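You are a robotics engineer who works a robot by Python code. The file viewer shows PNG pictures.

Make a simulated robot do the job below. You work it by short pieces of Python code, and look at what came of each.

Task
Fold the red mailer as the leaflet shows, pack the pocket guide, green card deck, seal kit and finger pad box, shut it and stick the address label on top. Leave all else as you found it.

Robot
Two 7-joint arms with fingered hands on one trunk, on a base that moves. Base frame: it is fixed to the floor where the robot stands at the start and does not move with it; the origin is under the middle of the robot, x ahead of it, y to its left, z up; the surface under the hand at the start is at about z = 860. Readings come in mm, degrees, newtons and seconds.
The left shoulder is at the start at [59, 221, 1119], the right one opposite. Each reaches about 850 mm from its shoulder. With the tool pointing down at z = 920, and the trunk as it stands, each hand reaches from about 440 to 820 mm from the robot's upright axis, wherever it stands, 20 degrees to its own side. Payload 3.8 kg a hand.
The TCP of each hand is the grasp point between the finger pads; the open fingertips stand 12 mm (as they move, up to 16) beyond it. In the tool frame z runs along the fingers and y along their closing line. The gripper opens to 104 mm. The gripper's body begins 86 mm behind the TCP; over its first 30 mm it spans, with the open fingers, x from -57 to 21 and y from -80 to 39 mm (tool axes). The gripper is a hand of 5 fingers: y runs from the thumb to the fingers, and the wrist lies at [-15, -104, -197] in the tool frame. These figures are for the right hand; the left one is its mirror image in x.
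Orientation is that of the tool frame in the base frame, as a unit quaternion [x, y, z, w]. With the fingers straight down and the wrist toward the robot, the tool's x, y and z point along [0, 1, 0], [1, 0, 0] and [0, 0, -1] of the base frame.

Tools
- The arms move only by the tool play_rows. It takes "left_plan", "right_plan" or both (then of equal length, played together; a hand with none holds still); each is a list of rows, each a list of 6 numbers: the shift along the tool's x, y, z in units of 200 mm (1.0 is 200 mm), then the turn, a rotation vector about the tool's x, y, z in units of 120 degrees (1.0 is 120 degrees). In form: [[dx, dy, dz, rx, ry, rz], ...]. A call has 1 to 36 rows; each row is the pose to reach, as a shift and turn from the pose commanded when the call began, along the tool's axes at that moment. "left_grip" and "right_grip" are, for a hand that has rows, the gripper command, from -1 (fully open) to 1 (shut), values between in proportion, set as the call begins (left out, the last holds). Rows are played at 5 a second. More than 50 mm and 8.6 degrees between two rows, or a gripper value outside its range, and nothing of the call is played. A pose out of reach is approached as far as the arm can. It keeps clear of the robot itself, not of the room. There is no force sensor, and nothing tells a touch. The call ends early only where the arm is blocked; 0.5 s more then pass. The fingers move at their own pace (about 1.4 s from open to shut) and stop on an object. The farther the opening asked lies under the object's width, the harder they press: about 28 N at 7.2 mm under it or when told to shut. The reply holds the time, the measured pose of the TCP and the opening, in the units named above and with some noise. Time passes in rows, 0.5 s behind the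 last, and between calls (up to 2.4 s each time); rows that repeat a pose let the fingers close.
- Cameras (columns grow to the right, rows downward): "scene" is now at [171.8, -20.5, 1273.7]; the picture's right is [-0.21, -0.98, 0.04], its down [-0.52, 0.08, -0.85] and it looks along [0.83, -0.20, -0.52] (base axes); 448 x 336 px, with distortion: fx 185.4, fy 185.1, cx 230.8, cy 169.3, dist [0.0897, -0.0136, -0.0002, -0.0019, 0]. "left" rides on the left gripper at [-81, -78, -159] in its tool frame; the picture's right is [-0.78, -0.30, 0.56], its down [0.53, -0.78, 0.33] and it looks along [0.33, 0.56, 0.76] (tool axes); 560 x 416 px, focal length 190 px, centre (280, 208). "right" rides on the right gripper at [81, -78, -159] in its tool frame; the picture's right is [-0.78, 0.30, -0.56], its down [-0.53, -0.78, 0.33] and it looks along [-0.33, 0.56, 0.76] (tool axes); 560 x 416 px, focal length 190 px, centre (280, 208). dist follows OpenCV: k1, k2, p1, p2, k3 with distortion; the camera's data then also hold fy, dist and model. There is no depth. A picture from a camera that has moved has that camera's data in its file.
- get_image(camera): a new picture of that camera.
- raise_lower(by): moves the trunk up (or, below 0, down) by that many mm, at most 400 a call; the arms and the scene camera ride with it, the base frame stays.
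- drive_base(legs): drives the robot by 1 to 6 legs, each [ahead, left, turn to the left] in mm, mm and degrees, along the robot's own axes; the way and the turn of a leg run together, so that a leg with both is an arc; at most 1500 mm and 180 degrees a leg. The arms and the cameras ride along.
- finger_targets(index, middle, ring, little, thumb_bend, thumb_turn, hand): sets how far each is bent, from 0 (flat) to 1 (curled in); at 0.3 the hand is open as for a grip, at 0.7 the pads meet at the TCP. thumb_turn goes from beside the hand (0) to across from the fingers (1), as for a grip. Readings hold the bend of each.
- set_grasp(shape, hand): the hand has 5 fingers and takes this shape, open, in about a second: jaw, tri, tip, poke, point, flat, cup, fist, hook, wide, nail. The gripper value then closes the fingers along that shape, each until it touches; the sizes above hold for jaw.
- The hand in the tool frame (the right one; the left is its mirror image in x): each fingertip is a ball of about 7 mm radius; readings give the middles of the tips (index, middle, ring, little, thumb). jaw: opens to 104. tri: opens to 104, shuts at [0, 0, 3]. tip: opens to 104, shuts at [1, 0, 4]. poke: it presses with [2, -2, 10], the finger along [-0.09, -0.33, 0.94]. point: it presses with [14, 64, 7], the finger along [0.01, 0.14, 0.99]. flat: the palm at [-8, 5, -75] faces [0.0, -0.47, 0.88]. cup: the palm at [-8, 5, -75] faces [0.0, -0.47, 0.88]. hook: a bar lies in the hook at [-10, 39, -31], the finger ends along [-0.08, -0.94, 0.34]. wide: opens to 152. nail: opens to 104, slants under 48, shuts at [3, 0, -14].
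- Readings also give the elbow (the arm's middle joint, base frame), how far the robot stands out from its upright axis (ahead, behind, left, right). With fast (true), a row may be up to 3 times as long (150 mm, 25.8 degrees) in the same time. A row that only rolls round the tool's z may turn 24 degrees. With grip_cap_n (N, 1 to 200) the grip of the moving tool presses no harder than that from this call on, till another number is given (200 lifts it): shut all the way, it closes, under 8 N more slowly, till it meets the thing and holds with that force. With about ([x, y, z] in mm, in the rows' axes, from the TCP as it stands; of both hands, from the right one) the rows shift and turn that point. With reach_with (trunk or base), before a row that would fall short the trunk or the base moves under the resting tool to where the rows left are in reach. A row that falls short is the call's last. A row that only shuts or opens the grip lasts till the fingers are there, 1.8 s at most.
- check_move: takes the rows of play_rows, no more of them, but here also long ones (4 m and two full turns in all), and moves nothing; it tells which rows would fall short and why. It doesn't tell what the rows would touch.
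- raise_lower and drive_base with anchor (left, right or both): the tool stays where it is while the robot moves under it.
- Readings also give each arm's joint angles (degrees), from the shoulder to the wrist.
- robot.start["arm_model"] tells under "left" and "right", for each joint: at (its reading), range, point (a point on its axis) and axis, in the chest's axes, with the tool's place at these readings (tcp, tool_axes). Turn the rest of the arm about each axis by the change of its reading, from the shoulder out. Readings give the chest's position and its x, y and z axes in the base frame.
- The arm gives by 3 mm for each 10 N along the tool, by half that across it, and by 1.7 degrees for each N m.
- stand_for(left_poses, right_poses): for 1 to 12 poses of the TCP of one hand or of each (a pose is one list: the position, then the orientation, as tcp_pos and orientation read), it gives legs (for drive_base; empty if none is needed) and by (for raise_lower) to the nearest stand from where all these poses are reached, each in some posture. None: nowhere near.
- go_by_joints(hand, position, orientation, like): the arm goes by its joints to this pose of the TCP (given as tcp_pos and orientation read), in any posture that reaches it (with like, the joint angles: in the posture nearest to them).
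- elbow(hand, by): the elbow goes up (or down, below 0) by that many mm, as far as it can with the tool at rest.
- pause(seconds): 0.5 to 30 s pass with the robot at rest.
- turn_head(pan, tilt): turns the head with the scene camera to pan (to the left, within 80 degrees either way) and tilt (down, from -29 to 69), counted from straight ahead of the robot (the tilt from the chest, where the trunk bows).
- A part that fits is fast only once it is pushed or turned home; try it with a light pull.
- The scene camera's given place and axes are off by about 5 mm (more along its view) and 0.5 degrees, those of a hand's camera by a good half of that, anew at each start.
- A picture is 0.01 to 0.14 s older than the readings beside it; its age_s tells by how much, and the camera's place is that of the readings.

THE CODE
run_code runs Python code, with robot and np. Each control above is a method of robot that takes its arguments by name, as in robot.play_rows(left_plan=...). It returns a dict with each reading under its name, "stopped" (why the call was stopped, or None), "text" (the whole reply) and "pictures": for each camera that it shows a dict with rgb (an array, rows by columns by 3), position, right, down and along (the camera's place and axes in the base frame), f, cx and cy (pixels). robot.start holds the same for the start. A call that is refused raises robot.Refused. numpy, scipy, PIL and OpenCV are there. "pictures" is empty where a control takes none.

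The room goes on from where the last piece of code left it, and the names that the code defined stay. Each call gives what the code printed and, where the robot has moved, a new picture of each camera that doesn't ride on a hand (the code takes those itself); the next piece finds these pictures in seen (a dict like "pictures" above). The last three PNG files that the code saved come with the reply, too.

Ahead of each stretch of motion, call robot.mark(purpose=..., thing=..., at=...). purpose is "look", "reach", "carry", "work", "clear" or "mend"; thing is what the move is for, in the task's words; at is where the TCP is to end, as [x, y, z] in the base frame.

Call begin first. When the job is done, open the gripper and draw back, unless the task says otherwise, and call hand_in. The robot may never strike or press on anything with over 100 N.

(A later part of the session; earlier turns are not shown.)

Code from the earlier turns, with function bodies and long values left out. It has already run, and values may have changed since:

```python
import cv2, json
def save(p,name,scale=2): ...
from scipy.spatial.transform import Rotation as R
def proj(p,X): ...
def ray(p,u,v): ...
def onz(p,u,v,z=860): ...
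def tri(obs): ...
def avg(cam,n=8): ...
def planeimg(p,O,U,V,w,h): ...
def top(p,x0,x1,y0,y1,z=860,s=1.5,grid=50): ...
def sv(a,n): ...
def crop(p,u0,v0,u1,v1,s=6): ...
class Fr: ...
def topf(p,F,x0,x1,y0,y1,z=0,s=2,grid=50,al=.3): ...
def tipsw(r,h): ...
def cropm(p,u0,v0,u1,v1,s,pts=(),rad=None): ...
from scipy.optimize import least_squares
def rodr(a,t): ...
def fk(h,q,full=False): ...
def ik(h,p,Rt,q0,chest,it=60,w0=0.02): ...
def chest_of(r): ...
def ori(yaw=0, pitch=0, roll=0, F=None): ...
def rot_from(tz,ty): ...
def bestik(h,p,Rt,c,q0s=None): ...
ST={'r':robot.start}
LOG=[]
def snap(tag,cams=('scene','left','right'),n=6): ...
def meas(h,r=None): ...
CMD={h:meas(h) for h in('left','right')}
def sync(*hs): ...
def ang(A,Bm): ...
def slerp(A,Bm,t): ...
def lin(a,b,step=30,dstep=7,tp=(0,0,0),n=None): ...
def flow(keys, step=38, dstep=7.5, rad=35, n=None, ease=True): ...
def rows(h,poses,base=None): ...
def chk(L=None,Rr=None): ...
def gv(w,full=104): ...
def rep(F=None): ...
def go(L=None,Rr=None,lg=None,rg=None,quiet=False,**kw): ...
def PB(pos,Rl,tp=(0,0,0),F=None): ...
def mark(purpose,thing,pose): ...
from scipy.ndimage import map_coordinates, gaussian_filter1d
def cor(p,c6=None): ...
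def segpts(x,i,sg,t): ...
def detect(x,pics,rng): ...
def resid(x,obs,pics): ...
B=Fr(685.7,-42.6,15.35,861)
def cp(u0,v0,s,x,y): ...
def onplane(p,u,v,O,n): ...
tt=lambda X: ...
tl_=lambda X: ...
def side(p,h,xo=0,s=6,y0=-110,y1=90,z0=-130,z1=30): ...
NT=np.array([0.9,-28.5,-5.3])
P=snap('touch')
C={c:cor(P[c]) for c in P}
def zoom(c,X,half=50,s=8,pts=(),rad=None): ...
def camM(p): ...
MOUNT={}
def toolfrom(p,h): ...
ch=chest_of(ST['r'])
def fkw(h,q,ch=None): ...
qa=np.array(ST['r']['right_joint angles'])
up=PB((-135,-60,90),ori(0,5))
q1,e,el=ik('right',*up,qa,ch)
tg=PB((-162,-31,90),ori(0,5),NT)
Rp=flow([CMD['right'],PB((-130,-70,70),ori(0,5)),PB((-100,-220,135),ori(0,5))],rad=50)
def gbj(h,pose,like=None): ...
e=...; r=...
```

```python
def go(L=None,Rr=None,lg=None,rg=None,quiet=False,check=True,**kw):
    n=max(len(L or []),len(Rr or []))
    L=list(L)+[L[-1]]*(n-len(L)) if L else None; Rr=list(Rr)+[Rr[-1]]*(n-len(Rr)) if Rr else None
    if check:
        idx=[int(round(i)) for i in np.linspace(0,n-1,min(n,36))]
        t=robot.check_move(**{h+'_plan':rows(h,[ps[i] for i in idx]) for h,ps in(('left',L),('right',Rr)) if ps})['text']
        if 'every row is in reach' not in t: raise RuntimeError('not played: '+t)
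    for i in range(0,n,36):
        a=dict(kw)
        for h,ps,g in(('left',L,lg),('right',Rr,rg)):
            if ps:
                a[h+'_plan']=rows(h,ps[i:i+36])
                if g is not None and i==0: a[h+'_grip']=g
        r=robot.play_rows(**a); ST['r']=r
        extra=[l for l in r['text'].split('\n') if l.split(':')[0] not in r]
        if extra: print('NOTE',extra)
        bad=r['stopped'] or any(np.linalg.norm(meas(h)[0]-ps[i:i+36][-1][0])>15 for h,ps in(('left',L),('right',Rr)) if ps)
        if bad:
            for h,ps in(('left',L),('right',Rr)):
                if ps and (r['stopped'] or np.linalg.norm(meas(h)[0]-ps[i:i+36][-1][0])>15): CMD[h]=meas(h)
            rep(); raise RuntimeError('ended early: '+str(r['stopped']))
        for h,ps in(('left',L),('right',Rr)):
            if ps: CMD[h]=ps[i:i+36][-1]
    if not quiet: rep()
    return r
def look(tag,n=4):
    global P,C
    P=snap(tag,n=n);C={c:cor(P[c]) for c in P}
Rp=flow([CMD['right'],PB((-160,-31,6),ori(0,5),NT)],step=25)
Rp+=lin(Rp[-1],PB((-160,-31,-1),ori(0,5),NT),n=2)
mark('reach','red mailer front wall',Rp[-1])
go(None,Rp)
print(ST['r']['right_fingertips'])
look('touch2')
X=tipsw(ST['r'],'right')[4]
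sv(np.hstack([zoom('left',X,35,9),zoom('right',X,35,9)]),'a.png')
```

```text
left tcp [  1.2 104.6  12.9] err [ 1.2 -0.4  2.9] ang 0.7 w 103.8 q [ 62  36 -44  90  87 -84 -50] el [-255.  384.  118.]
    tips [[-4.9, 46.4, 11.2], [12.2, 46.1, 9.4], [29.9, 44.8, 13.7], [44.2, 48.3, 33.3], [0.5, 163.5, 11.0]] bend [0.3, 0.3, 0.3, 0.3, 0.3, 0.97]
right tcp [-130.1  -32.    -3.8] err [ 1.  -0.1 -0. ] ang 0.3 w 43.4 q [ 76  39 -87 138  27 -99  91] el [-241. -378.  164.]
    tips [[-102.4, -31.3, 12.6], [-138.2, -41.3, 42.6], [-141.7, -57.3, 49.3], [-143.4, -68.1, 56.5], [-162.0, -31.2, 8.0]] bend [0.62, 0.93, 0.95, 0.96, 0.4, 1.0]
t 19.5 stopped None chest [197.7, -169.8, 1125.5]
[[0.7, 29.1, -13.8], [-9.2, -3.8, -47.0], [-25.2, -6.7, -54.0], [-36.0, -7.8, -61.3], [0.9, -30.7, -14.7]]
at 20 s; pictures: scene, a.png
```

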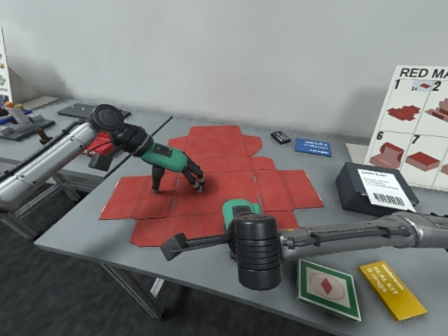

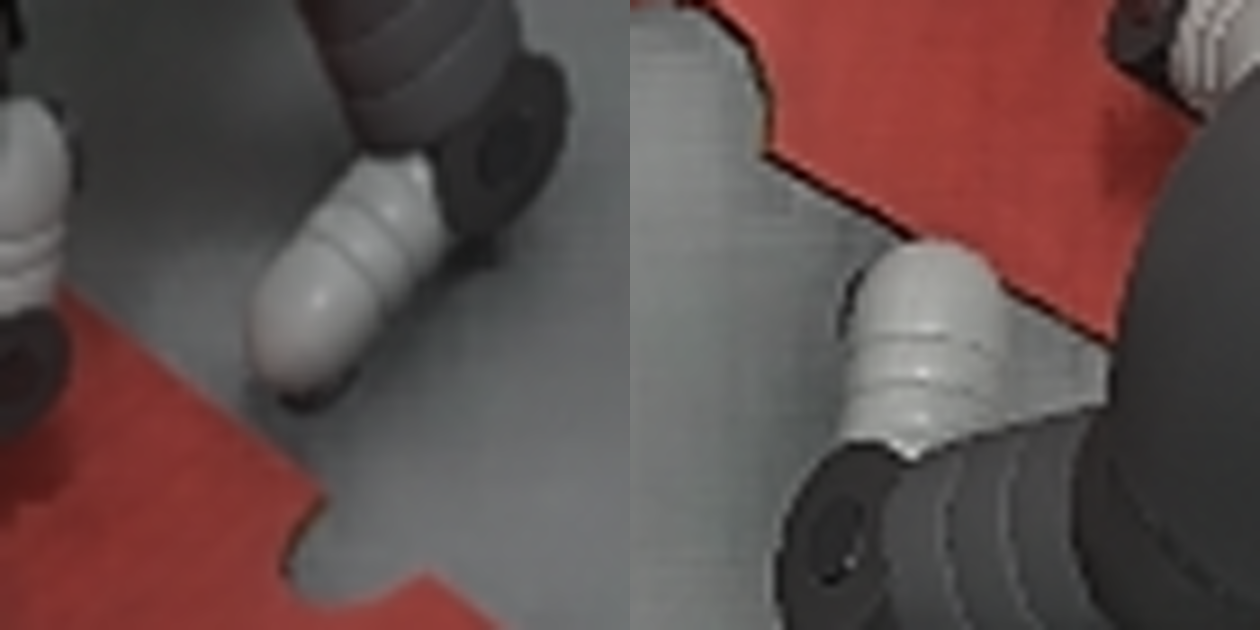

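```python
Rp=[PB((-158,-31,-2.5),ori(0,5),NT)]
Rp+=lin(Rp[-1],PB((-149,-31,-2.5),ori(0,5),NT),3)
mark('work','red mailer front wall',Rp[-1])
go(None,Rp)
print(ST['r']['right_fingertips'])
look('wedge')
X=tipsw(ST['r'],'right')[4]
sv(np.hstack([zoom('left',X,35,9),zoom('right',X,35,9)]),'a.png')
```

```text
left tcp [  0.4 105.3  12.8] err [0.4 0.3 2.8] ang 0.6 w 103.8 q [ 62  36 -44  90  87 -84 -50] el [-253.  380.  124.]
    tips [[-5.8, 47.0, 10.9], [11.5, 44.0, 9.7], [28.9, 45.4, 13.5], [43.3, 48.8, 33.1], [-0.3, 164.1, 11.0]] bend [0.3, 0.29, 0.3, 0.3, 0.3, 0.97]
right tcp [-121.1  -31.7   -5.9] err [-1.   0.2 -0.6] ang 0.2 w 43.9 q [ 76  38 -86 136  27 -97  90] el [-243. -373.  163.]
    tips [[-93.3, -31.0, 10.4], [-129.0, -41.0, 40.6], [-132.5, -57.0, 47.2], [-134.2, -67.8, 54.4], [-153.0, -30.9, 6.0]] bend [0.62, 0.93, 0.95, 0.96, 0.4, 1.0]
t 20.8 stopped None chest [198.1, -169.7, 1126.5]
[[0.7, 29.1, -13.8], [-9.2, -3.8, -47.0], [-25.2, -6.7, -54.0], [-36.0, -7.8, -61.3], [0.9, -30.7, -14.7]]
at 21 s; pictures: scene, a.png
```

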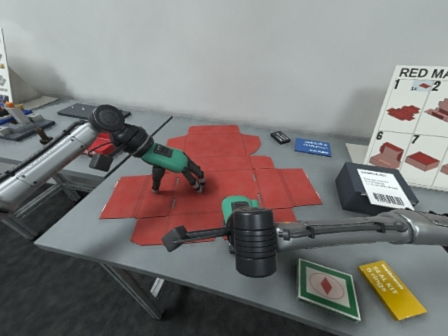

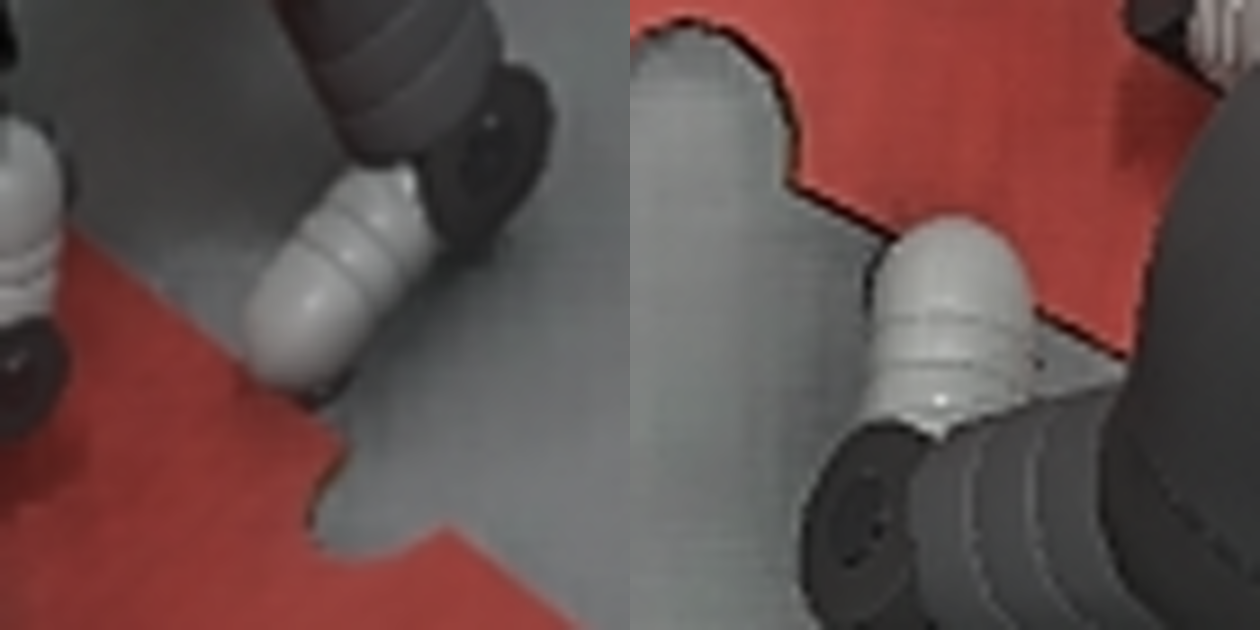

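```python
a_,b_=76.5,120.5
def mir(poly,sg): return [(x,y*sg) for x,y in poly]
PAN={}  # name:(parent,hinge point,hinge axis,polygon)
PAN['base']=(None,None,None,[(-a_,-b_),(-a_,b_),(a_,b_),(a_,-b_)])
PAN['front']=('base',(-a_,0),(0,1,0),[(-a_,117.5),(-151.5,117.5),(-151.5,11),(-144,8),(-141,0),(-144,-8),(-151.5,-11),(-151.5,-117.5),(-a_,-117.5)])
PAN['back']=('base',(a_,0),(0,-1,0),[(a_,117.5),(151.5,117.5),(151.5,-117.5),(a_,-117.5)])
PAN['lid']=('back',(151.5,0),(0,-1,0),[(151.5,109.5),(300.3,109.5),(300.3,-109.5),(151.5,-109.5)])
PAN['tuck']=('lid',(300.3,0),(0,-1,0),[(300.3,106),(348,104.5),(363,99),(369.5,85),(369.5,-85),(363,-99),(348,-104.5),(300.3,-106)])
for nm,sg in(('L',1),('R',-1)):
    PAN['fe'+nm]=('front',(0,117.5*sg),(sg,0,0),mir([(-79,117.5),(-79.5,187),(-82,189.8),(-133,189.8),(-146,166),(-149.3,117.5)],sg))
    PAN['be'+nm]=('back',(0,117.5*sg),(sg,0,0),mir([(79,117.5),(79.5,187),(82,189.8),(133,189.8),(146,166),(149.3,117.5)],sg))
    PAN['so'+nm]=('base',(0,b_*sg),(sg,0,0),mir([(-77.5,b_),(-77.5,196),(77.5,196),(77.5,b_)],sg))
    PAN['st'+nm]=('so'+nm,(0,196*sg),(sg,0,0),mir([(-73.7,196),(-73.5,203.5),(73.5,203.5),(73.7,196)],sg))
    PAN['si'+nm]=('st'+nm,(0,203.5*sg),(sg,0,0),mir([(-73.5,203.5),(-70.8,275.8),(70.8,275.8),(73.5,203.5)],sg))
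    PAN['du'+nm]=('lid',(0,109.5*sg),(sg,0,0),mir([(153,109.5),(157,125),(168,141),(190,159),(217,175),(271,175),(294.5,109.5)],sg))
BX=dict(x=685.7,y=-42.6,th=15.35,z=862.,rx=0.,ry=0.,**{k:0. for k in PAN if k!='base'})
def xf(S_):
    T={}
    for k,(par,hp,ax,poly) in PAN.items():
        if par is None: T[k]=(R.from_euler('ZYX',[S_['th'],S_['ry'],S_['rx']],degrees=True).as_matrix(),np.array([S_['x'],S_['y'],S_['z']]))
        else:
            Rp_,tp=T[par]; Ri=rodr(np.array(ax,float),np.radians(S_[k])); h=np.array([hp[0],hp[1],0.])
            T[k]=(Rp_@Ri,tp+Rp_@(h-Ri@h))
    return T
def pw(S_,k,xy,T=None):
    Rm,t=(T or xf(S_))[k]; xy=np.asarray(xy,float)
    if xy.shape[-1]==2: xy=np.concatenate([xy,np.zeros(xy.shape[:-1]+(1,))],-1)
    return xy@Rm.T+t
def overlay(c,S_=None,s=2,box=None,col=(255,255,0),only=None):
    S_=S_ or BX; p=C[c]; H,W=p['rgb'].shape[:2]; u0,v0,u1,v1=box or (0,0,W,H)
    im=crop(p,u0,v0,u1,v1,s).copy(); T=xf(S_)
    for k in (only or PAN):
        poly=np.array(PAN[k][3]+PAN[k][3][:1],float)
        for A,Bq in zip(poly[:-1],poly[1:]):
            n=max(2,int(np.linalg.norm(A-Bq)/3)); X=pw(S_,k,np.linspace(A,Bq,n),T); X=X[(X-p['position'])@p['along']>20]
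            if not len(X): continue
            for u,v in (proj(p,X)-[u0,v0]+.5)*s:
                if 0<=u<im.shape[1] and 0<=v<im.shape[0]: cv2.circle(im,(int(u),int(v)),1,col,-1)
    return im
def edgefit(S_,free,panels,cams=('scene','left','right'),rngs=(6,4,2.5,2),verbose=True):
    # silhouette edges (red against not red) only
    S_=dict(S_)
    for rng in rngs:
        T=xf(S_); ob=[]
        for c in cams:
            p=C[c]; im=p['rgb'].astype(float); red=(im[...,0]-.5*(im[...,1]+im[...,2]))/(im[...,0]+20)
            for k in panels:
                poly=np.array(PAN[k][3]+PAN[k][3][:1],float); cen=poly[:-1].mean(0)
                for A,Bq in zip(poly[:-1],poly[1:]):
                    Ls=np.linalg.norm(A-Bq)
                    if Ls<25: continue
                    e=(Bq-A)/Ls; n2=np.array([-e[1],e[0]]); n2*=np.sign(n2@(A-cen))
                    for t in np.linspace(5,Ls-5,max(2,int(Ls/8))):
                        xy=A+e*t; X=pw(S_,k,np.array([xy,xy+e,xy+n2]),T)
                        if (X[0]-p['position'])@p['along']<30: continue
                        uv=proj(p,X); tv=uv[1]-uv[0]; tv/=np.linalg.norm(tv); nv=np.array([-tv[1],tv[0]]); nv*=np.sign(nv@(uv[2]-uv[0]))
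                        s=np.arange(-rng-1.5,rng+1.51,.25); pts=uv[0]+s[:,None]*nv
                        if pts.min()<2 or pts[:,0].max()>im.shape[1]-3 or pts[:,1].max()>im.shape[0]-3: continue
                        sam=lambda A_:np.mean([map_coordinates(A_,(pts+d*tv)[:,::-1].T,order=1) for d in(-1,0,1)],0)
                        pr=sam(red)
                        if pr[0]<.4 or pr[-1]>.15 or sam(im[...,1])[-1]<60: continue
                        pr=sam(im[...,0]-.5*(im[...,1]+im[...,2]))
                        hv=(pr[:3].mean()+pr[-3:].mean())/2; m=np.argmax(pr<hv)
                        if m==0: continue
                        s0=s[m-1]+.25*(pr[m-1]-hv)/(pr[m-1]-pr[m]); ob.append((c,k,xy,uv[0]+s0*nv,nv))
        grp={}
        for c,k,xy,uv,nv in ob: grp.setdefault((c,k),[]).append(np.r_[xy,uv,nv])
        grp={g:np.array(v) for g,v in grp.items()}
        x0=np.array([S_[f] for f in free])
        def f(x):
            S2=dict(S_,**dict(zip(free,x)));T=xf(S2)
            return np.concatenate([((proj(C[c],pw(S2,k,v[:,:2],T))-v[:,2:4])*v[:,4:]).sum(1)/.5 for (c,k),v in grp.items()]+[(x-x0)/10])
        s=least_squares(f,x0,loss='cauchy'); S_.update(zip(free,map(float,s.x)))
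    if verbose: print('fit',{k:round(S_[k],1) for k in free},'n',len(ob),'med %.2f'%(np.median(np.abs(s.fun))*.5),{k:sum(1 for o in ob if o[1]==k) for k in panels})
    return S_
BX=edgefit(BX,['x','y','th','z','front'],list(PAN))
sv(overlay('left'),'a.png');sv(overlay('right'),'b.png');sv(overlay('scene',s=4,box=(70,100,370,300)),'c.png')
```

```text
fit {'x': 690.8, 'y': -41.1, 'th': 16.1, 'z': 862.1, 'front': -0.5} n 430 med 0.24 {'base': 2, 'front': 39, 'back': 0, 'lid': 11, 'tuck': 55, 'feL': 41, 'beL': 20, 'soL': 5, 'stL': 0, 'siL': 43, 'duL': 37, 'feR': 8, 'beR': 42, 'soR': 8, 'stR': 0, 'siR': 68, 'duR': 51}
at 21 s; pictures: a.png, b.png, c.png
```

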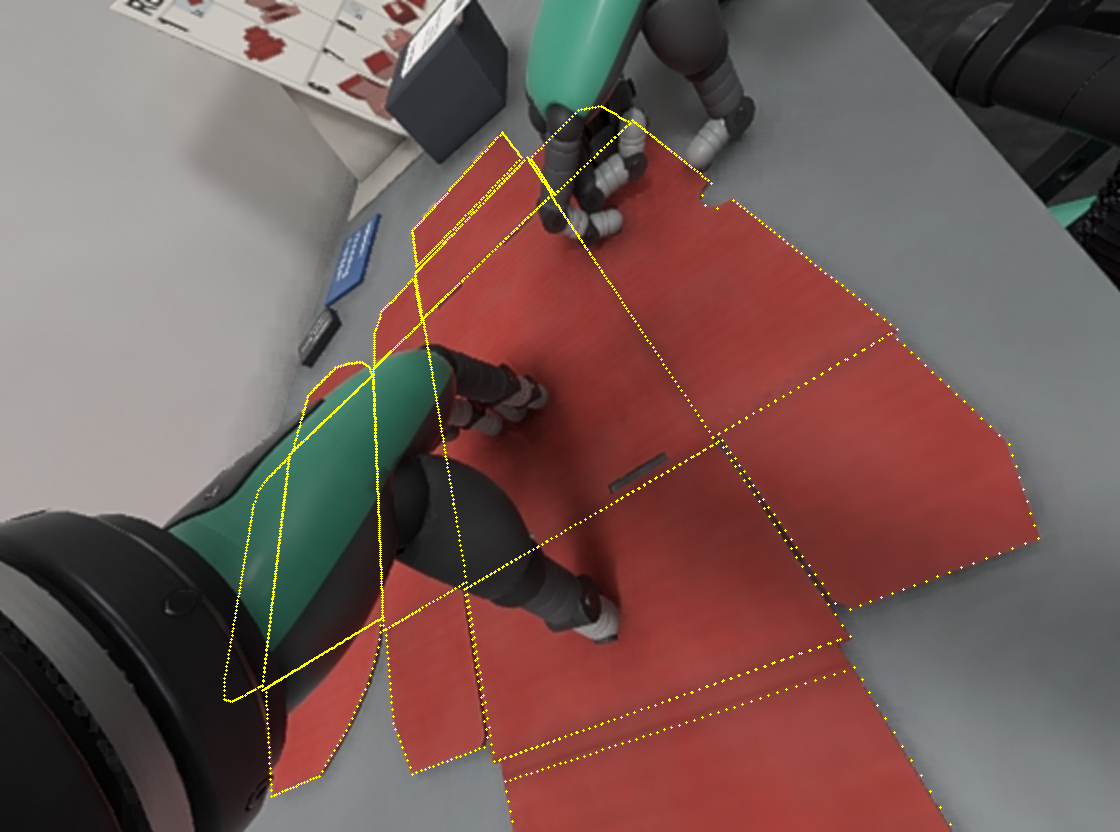

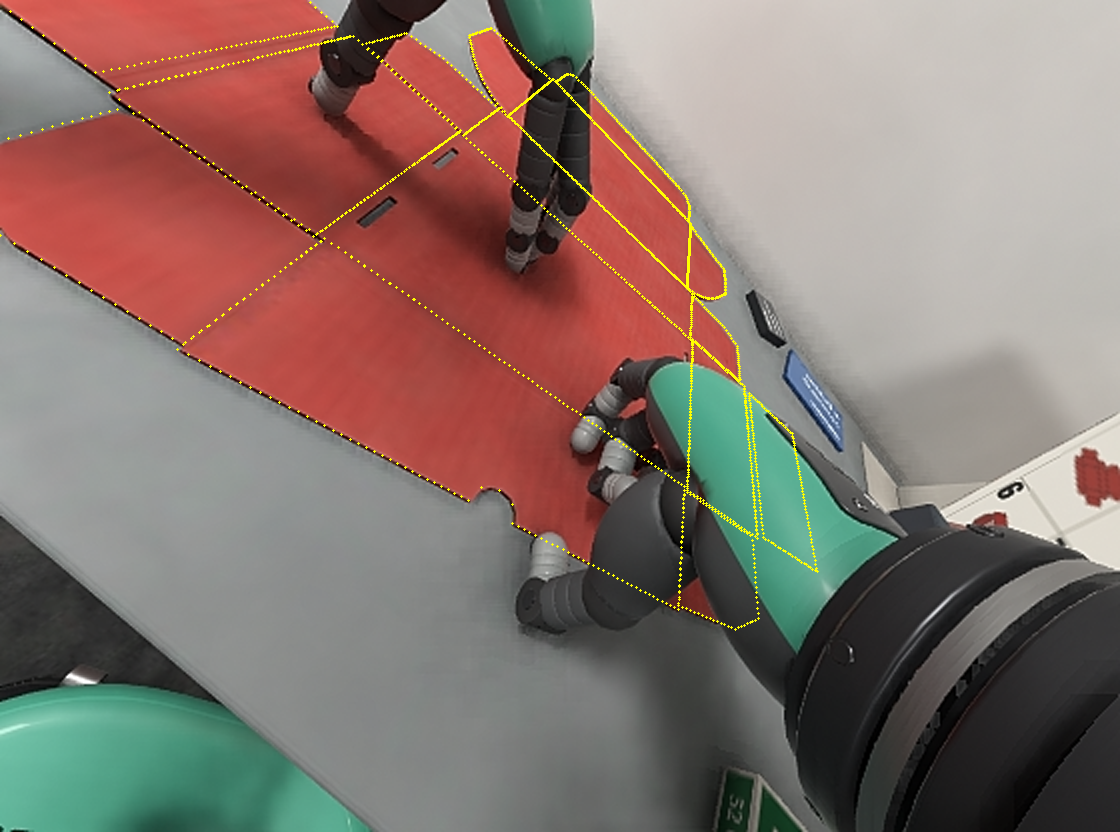

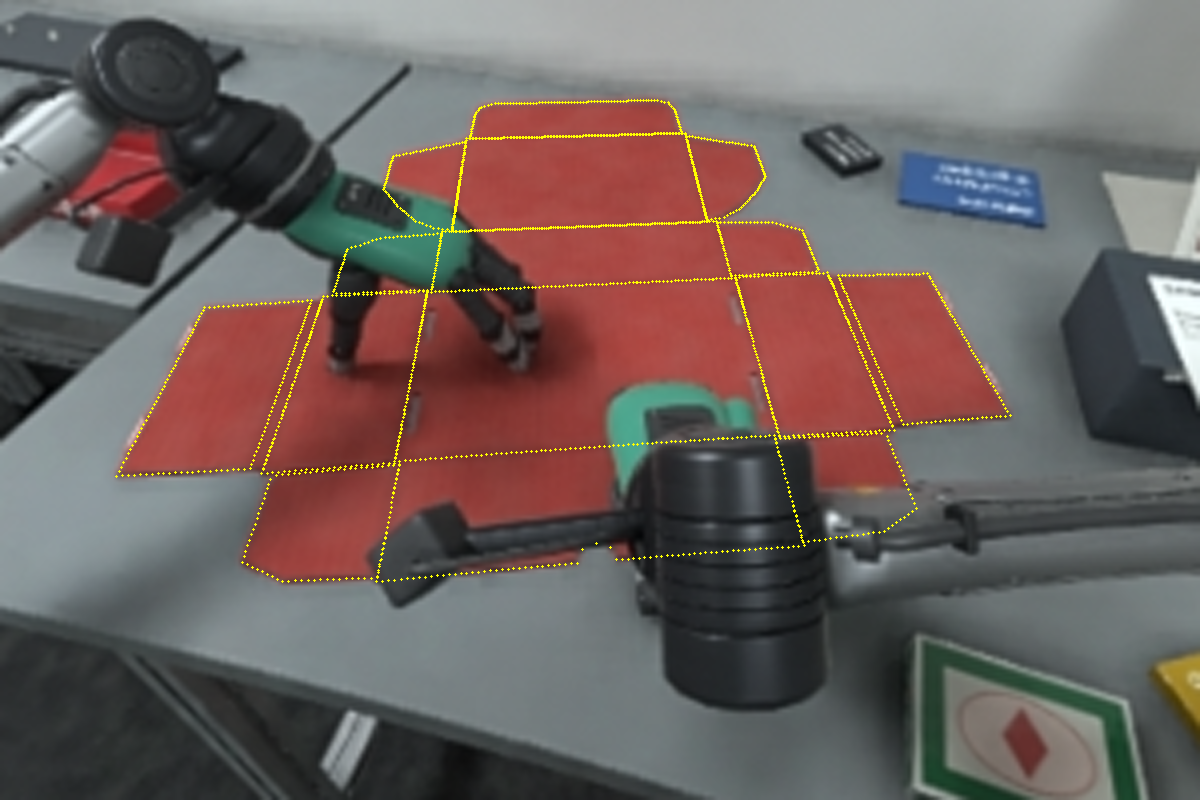

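```python
look('wedge2',n=16)
def enh(im,g=.6): return (255*(im/255.)**g).astype(np.uint8)
X=tipsw(ST['r'],'right')[4]
sv(enh(np.hstack([zoom('left',X,18,18,[X],7),zoom('right',X,18,18,[X],7)])),'a.png')
X=tipsw(ST['r'],'left')[1];X2=tipsw(ST['r'],'left')[4]
sv(enh(np.hstack([zoom('right',X,18,18,tipsw(ST['r'],'left')[:2],7),zoom('right',X2,18,18,[X2],7)])),'b.png')
sv(enh(np.hstack([zoom('left',X,18,18,tipsw(ST['r'],'left')[:2],7),zoom('left',X2,18,18,[X2],7)])),'c.png')
```

```text
at 21 s; pictures: a.png, b.png, c.png
```

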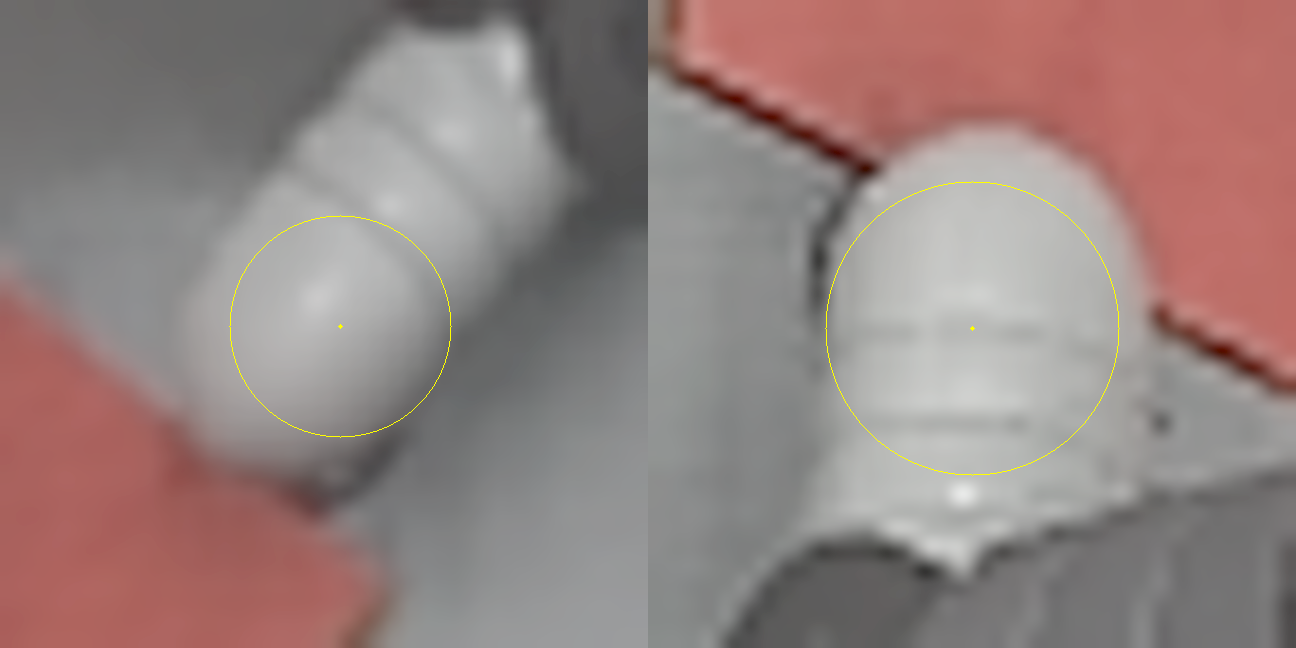

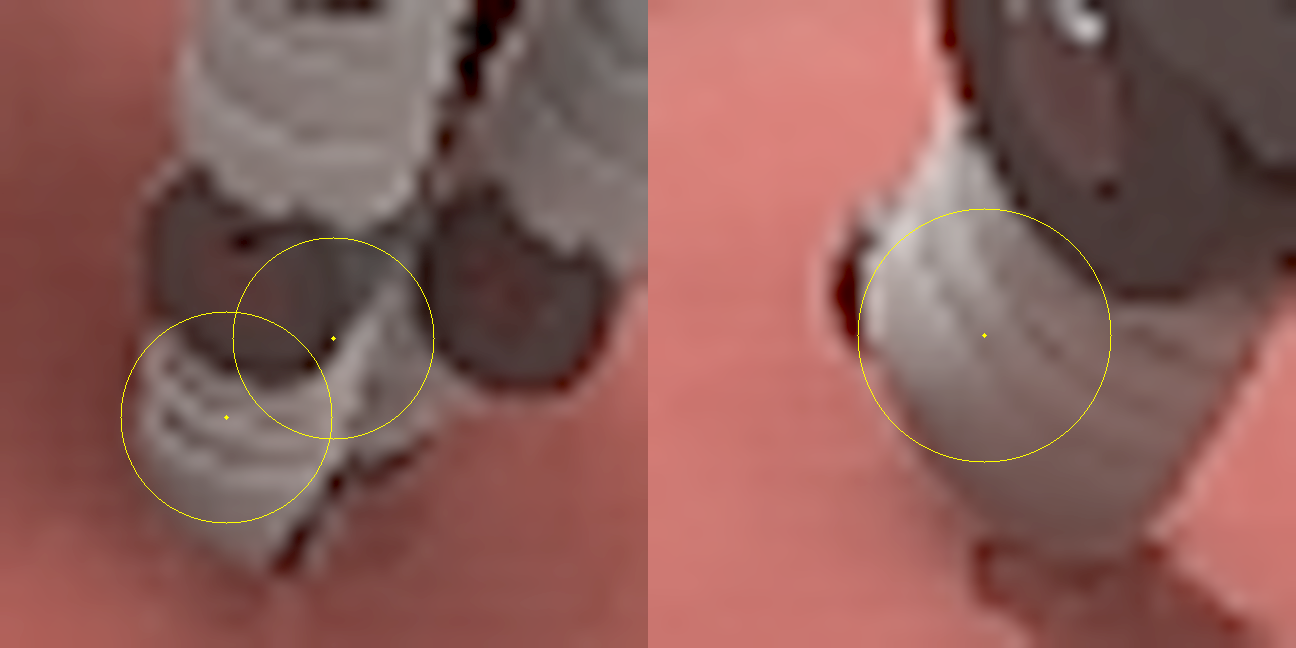

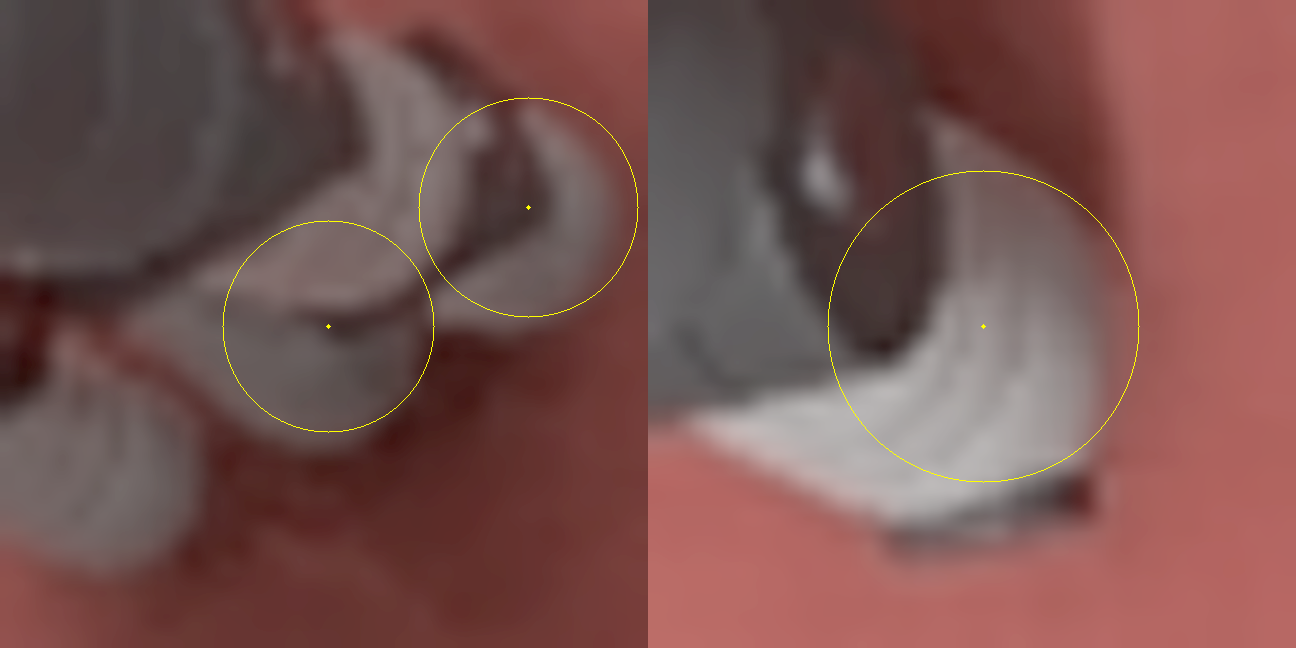

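```python
Csave=C
for tag in ('pre','touch','touch2','wedge','wedge2'):
    C={p['cam']:cor(p) for p in LOG if p['tag']==tag}
    S0=BX if tag.startswith('wedge') else dict(BX,x=685.7,y=-42.6,th=15.35)
    S0=dict(S0,front=0)
    for h in('left','right'):
        S1=edgefit(S0,['x','y','th','z'],list(PAN),cams=(h,),verbose=False)
        pp,Rm=toolfrom([p for p in LOG if p['tag']==tag and p['cam']==h][0],h); rd=C[h]['rd']
        print(tag,h,{k:round(S1[k],1) for k in('x','y','th','z')},'tcp z cam %.1f read %.1f'%(pp[2],rd[h+'_tcp_pos'][2]),'tcp over board %.1f'%(pp[2]-S1['z']),'chest',rd['chest position'][2])
C=Csave
```

```text
pre left {'x': 685.7, 'y': -42.5, 'th': 15.3, 'z': 863.7} tcp z cam 922.1 read 921.4 tcp over board 58.4 chest 1127.0
pre right {'x': 685.2, 'y': -42.6, 'th': 15.3, 'z': 863.7} tcp z cam 922.9 read 921.1 tcp over board 59.2 chest 1127.0
touch left {'x': 685.8, 'y': -41.9, 'th': 15.3, 'z': 862.7} tcp z cam 874.1 read 874.4 tcp over board 11.4 chest 1127.0
touch right {'x': 685.0, 'y': -40.2, 'th': 15.1, 'z': 861.2} tcp z cam 861.6 read 861.8 tcp over board 0.4 chest 1127.0
touch2 left {'x': 686.2, 'y': -42.7, 'th': 15.4, 'z': 862.4} tcp z cam 874.0 read 873.9 tcp over board 11.5 chest 1125.5
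touch2 right {'x': 684.7, 'y': -41.5, 'th': 15.2, 'z': 861.4} tcp z cam 856.8 read 857.2 tcp over board -4.7 chest 1125.5
wedge left {'x': 691.2, 'y': -41.0, 'th': 16.1, 'z': 862.5} tcp z cam 873.4 read 873.8 tcp over board 10.9 chest 1126.5
wedge right {'x': 690.9, 'y': -40.8, 'th': 16.0, 'z': 860.7} tcp z cam 854.6 read 855.1 tcp over board -6.1 chest 1126.5
wedge2 left {'x': 691.2, 'y': -41.0, 'th': 16.1, 'z': 862.5} tcp z cam 873.4 read 873.8 tcp over board 10.9 chest 1126.5
wedge2 right {'x': 690.9, 'y': -40.8, 'th': 16.0, 'z': 860.7} tcp z cam 854.6 read 855.1 tcp over board -6.0 chest 1126.5
at 21 s; pictures: none, as the robot has not moved
```

```python
def setB():
    global B; B=Fr(BX['x'],BX['y'],BX['th'],860)
setB()
Ra=ori(0,5)
print(B.l(CMD['right'][0]+CMD['right'][1]@NT))
Rp=[PB((-159,-31,-1.5),Ra,NT),PB((-160,-31,-4.5),Ra,NT)]
Lp=[(CMD['left'][0]-[0,0,1.2],CMD['left'][1]),(CMD['left'][0]-[0,0,2.5],CMD['left'][1])]
go(Lp,Rp)
print(ST['r']['left_fingertips'],ST['r']['right_fingertips'])
look('down')
def hover(h):
    S1=edgefit(dict(BX),['x','y','th','z'],list(PAN),cams=(h,),verbose=False); pp,Rm=toolfrom(P[h],h)
    print(h,'tcp over board %.1f'%(pp[2]-S1['z']),{k:round(S1[k],1) for k in('x','y','th','z')})
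hover('left');hover('right')
```

```text
[-154.8  -29.2   -1.5]
left tcp [ -3.8 104.   12.3] err [ 0.2 -1.   3.8] ang 1.1 w 103.7 q [ 62  36 -44  90  88 -84 -50] el [-256.  385.  121.]
    tips [[-11.0, 45.8, 11.0], [6.3, 43.9, 11.0], [23.8, 43.7, 13.6], [38.1, 47.0, 33.2], [-2.4, 163.8, 9.2]] bend [0.3, 0.29, 0.3, 0.3, 0.3, 0.97]
right tcp [-129.7  -31.5   -5.3] err [1.4 0.4 2. ] ang 0.2 w 43.7 q [ 76  39 -86 136  27 -97  90] el [-252. -375.  163.]
    tips [[-102.0, -30.9, 11.0], [-137.7, -40.7, 41.2], [-141.3, -56.7, 47.8], [-143.1, -67.5, 55.0], [-159.2, -30.8, 7.3]] bend [0.62, 0.93, 0.95, 0.96, 0.42, 1.0]
t 21.8 stopped None chest [198.2, -169.6, 1126.6]
[[-6.4, 58.2, 2.1], [10.9, 59.9, 2.3], [28.4, 59.9, -0.1], [42.9, 56.7, -19.6], [0.6, -59.9, 2.2]] [[0.7, 29.1, -13.8], [-9.2, -3.8, -47.0], [-25.2, -6.7, -54.0], [-36.0, -7.8, -61.3], [0.6, -28.2, -15.2]]
left tcp over board 10.1 {'x': 690.6, 'y': -40.5, 'th': 16.1, 'z': 861.9}
right tcp over board -7.1 {'x': 690.3, 'y': -38.8, 'th': 16.1, 'z': 862.2}
at 22 s; pictures: scene
```

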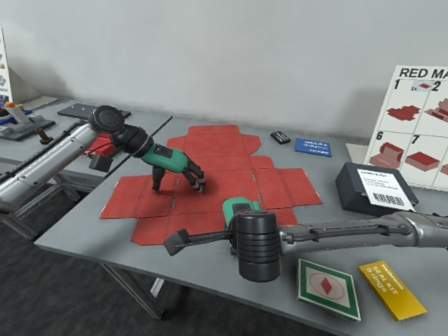

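```python
TH=np.array([0.9,-30.7,-14.7])
print(B.l(CMD['right'][0]+CMD['right'][1]@TH))
Rp=lin(CMD['right'],PB((-155,-31,5.5),Ra,TH),3)
go(None,Rp)
print(ST['r']['right_fingertips'][4])
look('w3');hover('left');hover('right')
X=tipsw(ST['r'],'right')[4]
sv(enh(np.hstack([zoom('left',X,25,13,[X],7),zoom('right',X,25,13,[X],7)])),'a.png')
```

```text
[-163.   -31.     4.7]
left tcp [ -3.6 103.1  13.5] err [ 0.4 -1.8  5. ] ang 1.2 w 104.0 q [ 62  36 -44  90  88 -83 -50] el [-256.  385.  121.]
    tips [[-10.8, 45.0, 12.4], [6.6, 42.1, 10.5], [23.9, 42.8, 15.0], [38.2, 46.2, 34.6], [-2.2, 162.9, 10.2]] bend [0.3, 0.3, 0.3, 0.3, 0.3, 0.97]
right tcp [-125.   -32.3   -3.6] err [-1.8 -0.4  2.9] ang 0.1 w 45.7 q [ 76  39 -86 136  28 -96  89] el [-250. -376.  164.]
    tips [[-97.2, -31.6, 12.6], [-132.8, -41.5, 42.9], [-136.3, -57.5, 49.6], [-138.0, -68.3, 56.8], [-157.7, -31.5, 7.9]] bend [0.62, 0.93, 0.95, 0.96, 0.38, 1.0]
t 22.9 stopped None chest [196.0, -169.3, 1125.7]
[0.8, -31.6, -14.3]
left tcp over board 10.4 {'x': 690.4, 'y': -40.6, 'th': 16.2, 'z': 862.6}
right tcp over board -5.9 {'x': 690.7, 'y': -38.5, 'th': 16.1, 'z': 863.0}
at 23 s; pictures: scene, a.png
```

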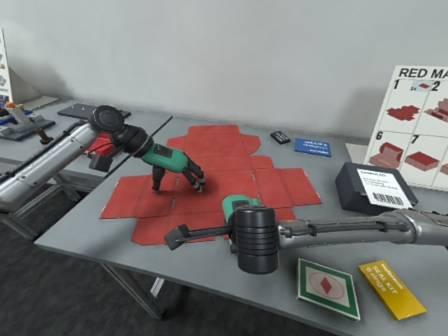

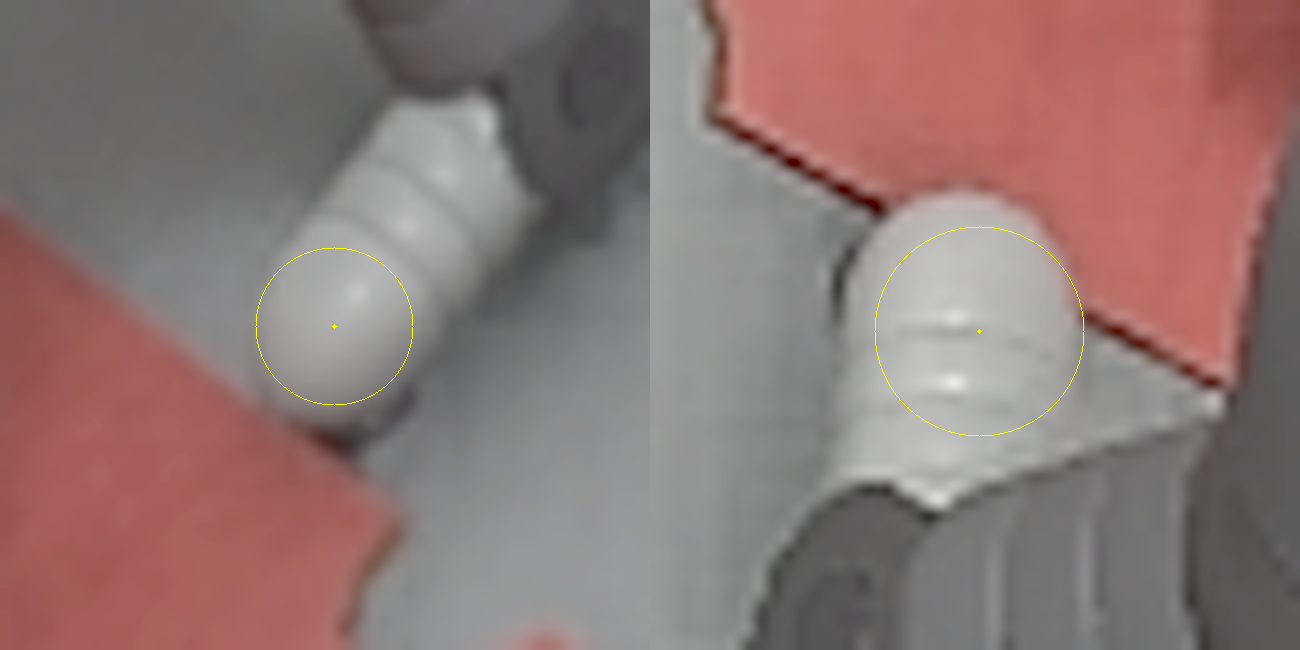

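```python
def arcF(th,r): return (-a_-r*np.cos(np.radians(th)),-31,1+r*np.sin(np.radians(th)))
Rp=[PB(arcF(t,r),ori(0,p),TH) for t,r,p in((5.5,77.8,5),(8,77.5,4),(11,77.5,2),(14.5,77.5,0),(18,77.5,-2))]
go(None,Rp)
print(ST['r']['right_fingertips'][4])
look('w4')
X=tipsw(ST['r'],'right')[4]
sv(enh(np.hstack([zoom('left',X,40,8,[X],7),zoom('right',X,40,8,[X],7)])),'a.png')
sv(overlay('left'),'b.png')
```

```text
left tcp [ -1.1 103.4  13.9] err [ 3.  -1.5  5.4] ang 1.2 w 104.0 q [ 62  36 -44  90  88 -83 -50] el [-256.  385.  121.]
    tips [[-8.2, 45.3, 12.8], [8.7, 44.1, 10.9], [26.5, 43.1, 15.4], [40.8, 46.5, 35.0], [0.4, 163.2, 10.6]] bend [0.3, 0.3, 0.3, 0.3, 0.3, 0.97]
right tcp [-121.7  -30.2    9.2] err [-1.6  1.7  0. ] ang 0.1 w 44.0 q [ 78  38 -80 132  39 -97  85] el [-245. -373.  170.]
    tips [[-92.1, -29.5, 22.0], [-123.8, -39.5, 56.3], [-126.4, -55.5, 63.4], [-127.3, -66.3, 70.7], [-150.7, -28.1, 25.5]] bend [0.62, 0.93, 0.95, 0.96, 0.4, 1.0]
t 24.5 stopped None chest [198.3, -169.3, 1126.6]
[2.2, -29.6, -15.3]
at 24 s; pictures: scene, a.png, b.png
```

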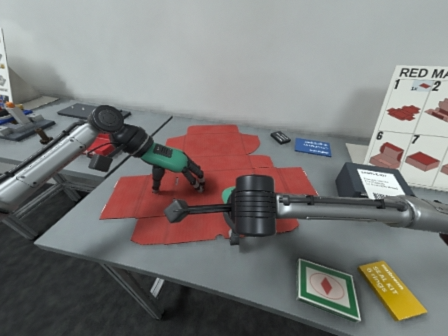

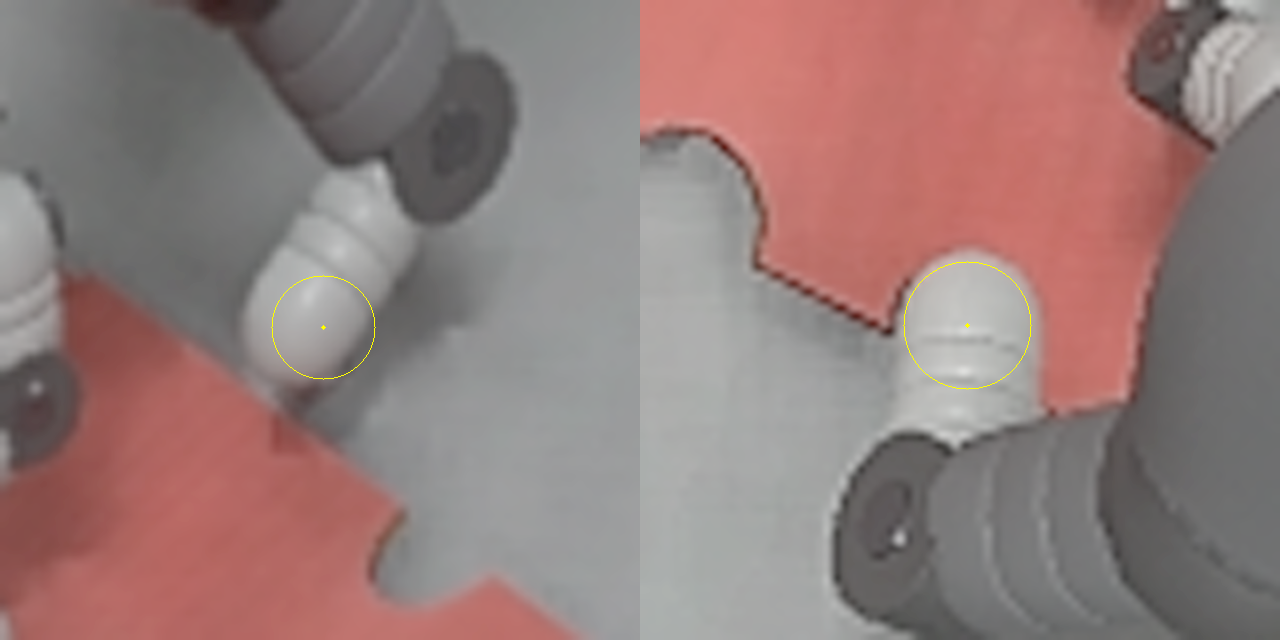

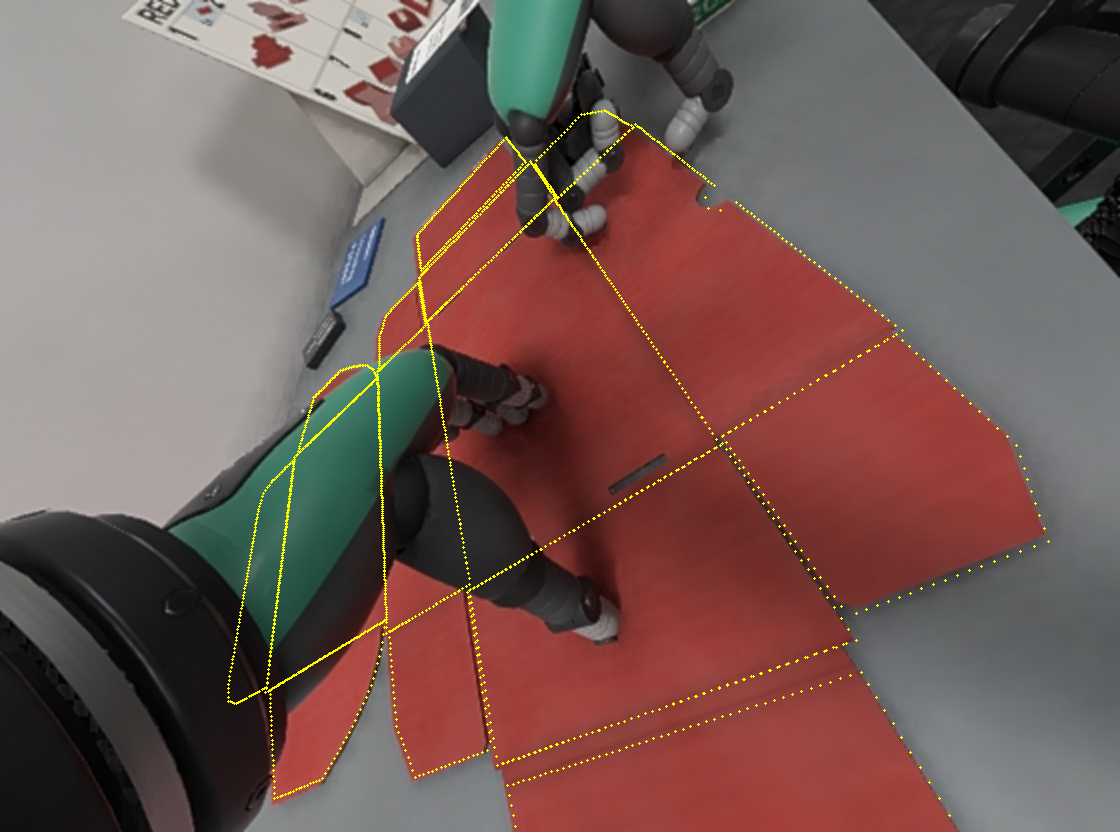

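```python
S1=edgefit(BX,['x','y','th','z','front','feL'],list(PAN))
for h in('left','right'): edgefit(BX,['x','y','th','z','front'],list(PAN),cams=(h,))
sv(enh(np.hstack([crop(C['right'],60,110,240,260,4),crop(cor([p for p in LOG if p['tag']=='w3' and p['cam']=='right'][0]),60,110,240,260,4)])),'a.png')
print(ST['r']['text'])
```

```text
fit {'x': 692.8, 'y': -40.5, 'th': 16.8, 'z': 863.2, 'front': -0.4, 'feL': -0.0} n 418 med 0.24 {'base': 3, 'front': 54, 'back': 0, 'lid': 10, 'tuck': 60, 'feL': 37, 'beL': 20, 'soL': 10, 'stL': 0, 'siL': 42, 'duL': 24, 'feR': 12, 'beR': 40, 'soR': 8, 'stR': 1, 'siR': 55, 'duR': 42}
fit {'x': 693.7, 'y': -40.4, 'th': 16.8, 'z': 863.5, 'front': 1.2} n 126 med 0.13 {'base': 0, 'front': 25, 'back': 0, 'lid': 0, 'tuck': 0, 'feL': 15, 'beL': 14, 'soL': 2, 'stL': 0, 'siL': 5, 'duL': 12, 'feR': 0, 'beR': 15, 'soR': 2, 'stR': 0, 'siR': 33, 'duR': 3}
fit {'x': 691.5, 'y': -37.6, 'th': 16.6, 'z': 861.9, 'front': 0.7} n 107 med 0.11 {'base': 0, 'front': 17, 'back': 0, 'lid': 3, 'tuck': 27, 'feL': 12, 'beL': 6, 'soL': 1, 'stL': 0, 'siL': 3, 'duL': 0, 'feR': 3, 'beR': 13, 'soR': 2, 'stR': 0, 'siR': 0, 'duR': 20}
t: 24.5
left_tcp_pos: [661.2, 58.0, 873.9]
left_orientation: [0.991, 0.133, 0.007, 0.008]
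left_grip_width: 104.0
left_shape: jaw
left_bend: [0.3, 0.3, 0.3, 0.3, 0.3, 0.97]
left_fingertips: [[-6.4, 58.2, 2.1], [10.5, 59.1, 4.2], [28.4, 59.9, -0.1], [42.9, 56.7, -19.6], [0.6, -59.9, 2.2]]
left_joint angles: [61.6, 36.1, -44.1, 90.1, 87.7, -83.4, -50.4]
left_elbow: [338.0, 257.8, 980.7]
right_tcp_pos: [582.3, -103.8, 869.2]
right_orientation: [0.601, 0.799, -0.014, -0.011]
right_grip_width: 44.0
right_shape: nail
right_bend: [0.62, 0.93, 0.95, 0.96, 0.4, 1.0]
right_fingertips: [[0.7, 29.1, -13.8], [-9.2, -3.8, -47.0], [-25.2, -6.7, -54.0], [-36.0, -7.8, -61.3], [2.2, -29.6, -15.3]]
right_joint angles: [77.6, 38.4, -79.9, 132.2, 39.0, -96.8, 85.0]
right_elbow: [558.8, -467.2, 1029.7]
right joints allow a turn about the tool's z of: [80.0, -250.0]
trunk travel left (down, up): [-200.0, 256.0]
robot x, y, heading: [179.5, -171.4, 15.1]
stands out: [589.0, 357.0, 457.0, 435.0]
chest position: [198.3, -169.3, 1126.6]
chest axes: [[0.9521, 0.2534, -0.1713], [-0.2572, 0.9664, 0.0001], [0.1656, 0.044, 0.9852]]
head pan, tilt: [-4.1, 32.1]
at 24 s; pictures: a.png
```

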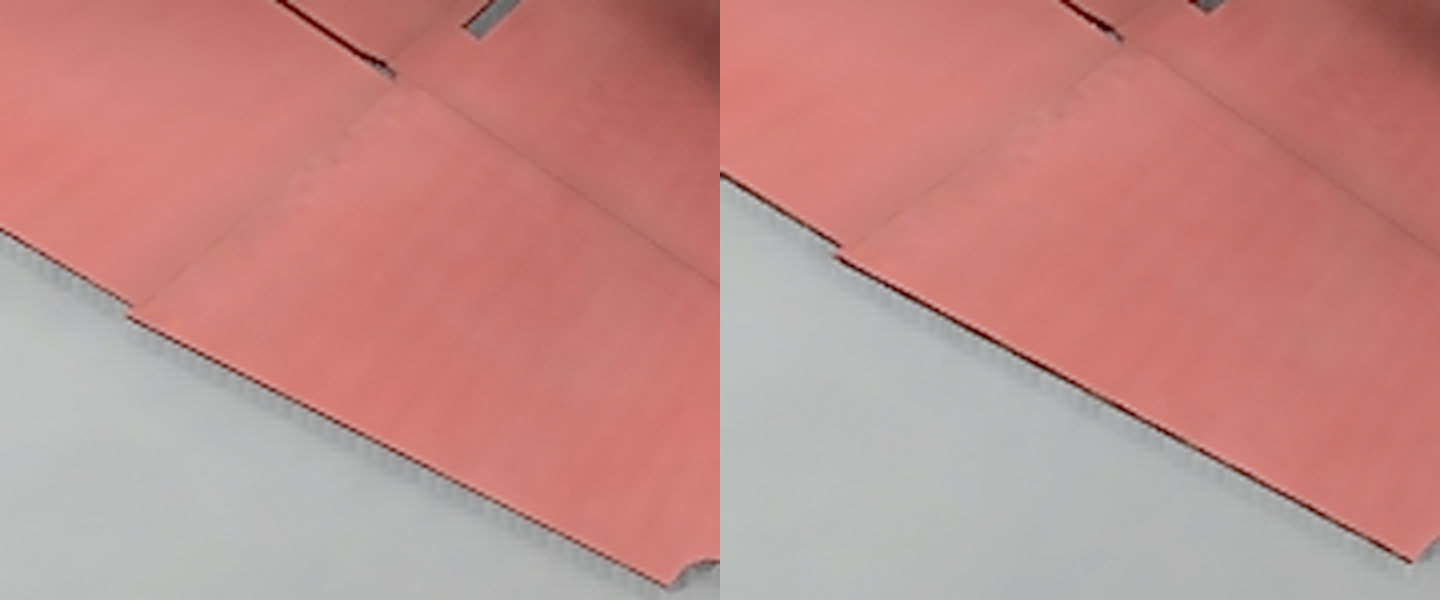

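```python
BX=dict(S1,front=0.,feL=0.,z=862.3); setB()
def getp(tag,c): return cor([p for p in LOG if p['tag']==tag and p['cam']==c][-1])
W0=Fr(0,0,0,860)
sv(topf(getp('start','scene'),W0,400,800,-480,420,s=1.45,grid=50),'a.png')
sv(topf(getp('pre','right'),W0,400,800,-480,420,s=1.45,grid=50),'b.png')
sv(topf(getp('stand','scene'),W0,550,1100,-100,600,s=1.6,grid=50),'c.png')
# front edge by brightness step
for tag,c in(('start','scene'),('start','left'),('start','right'),('pre','right'),('pre','left'),('pre','scene'),('w4','scene')):
    p=getp(tag,c); g=p['rgb'][...,1].astype(float); out=[]
    for y in range(-200,281,40):
        xs=np.arange(425,490,.5); X=np.c_[xs,np.full_like(xs,y),np.full_like(xs,860)]; uv=proj(p,X)
        if uv.min()<2 or uv[:,0].max()>g.shape[1]-3 or uv[:,1].max()>g.shape[0]-3: continue
        pr=gaussian_filter1d(map_coordinates(g,uv[:,::-1].T,order=1),2,order=1); 
        pk=[i for i in range(1,len(pr)-1) if pr[i]>pr[i-1] and pr[i]>=pr[i+1] and pr[i]>.45*pr.max()]
        out.append((y,xs[pk[-1]] if pk else None))
    print(tag,c,[(y,float(x)) for y,x in out if x])
```

```text
start scene [(-200, 448.5), (-160, 450.0), (-120, 452.0), (-80, 454.0), (-40, 456.5), (0, 458.5), (40, 461.0), (80, 463.0), (120, 465.0), (160, 467.0), (200, 469.0), (240, 471.5), (280, 474.0)]
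start left [(-200, 447.0), (-160, 449.5), (-120, 451.5), (-80, 454.0), (-40, 456.0), (0, 458.0), (40, 460.0), (80, 462.5), (120, 464.5), (160, 466.5), (200, 469.0), (240, 471.0), (280, 473.0)]
start right [(-200, 449.5), (-160, 452.0), (-120, 454.5), (-80, 456.0)]
pre right [(-120, 431.5), (-80, 455.5), (-40, 457.5), (0, 459.5)]
pre left [(-200, 449.0), (-160, 451.0), (-120, 453.0), (-80, 455.5), (-40, 457.5), (0, 459.5)]
pre scene [(-200, 449.0), (-160, 451.0), (-120, 453.5), (-80, 455.5), (-40, 457.5), (0, 459.5), (40, 461.5), (80, 464.0), (120, 466.5), (160, 468.0), (200, 470.5), (240, 472.5), (280, 474.5)]
w4 scene [(-200, 449.0), (-160, 451.5), (-120, 453.5), (-80, 455.5), (-40, 457.5), (0, 460.0), (40, 462.0), (80, 464.0), (120, 466.5), (160, 468.0), (200, 470.5), (240, 473.0), (280, 473.5)]
at 24 s; pictures: a.png, b.png, c.png
```

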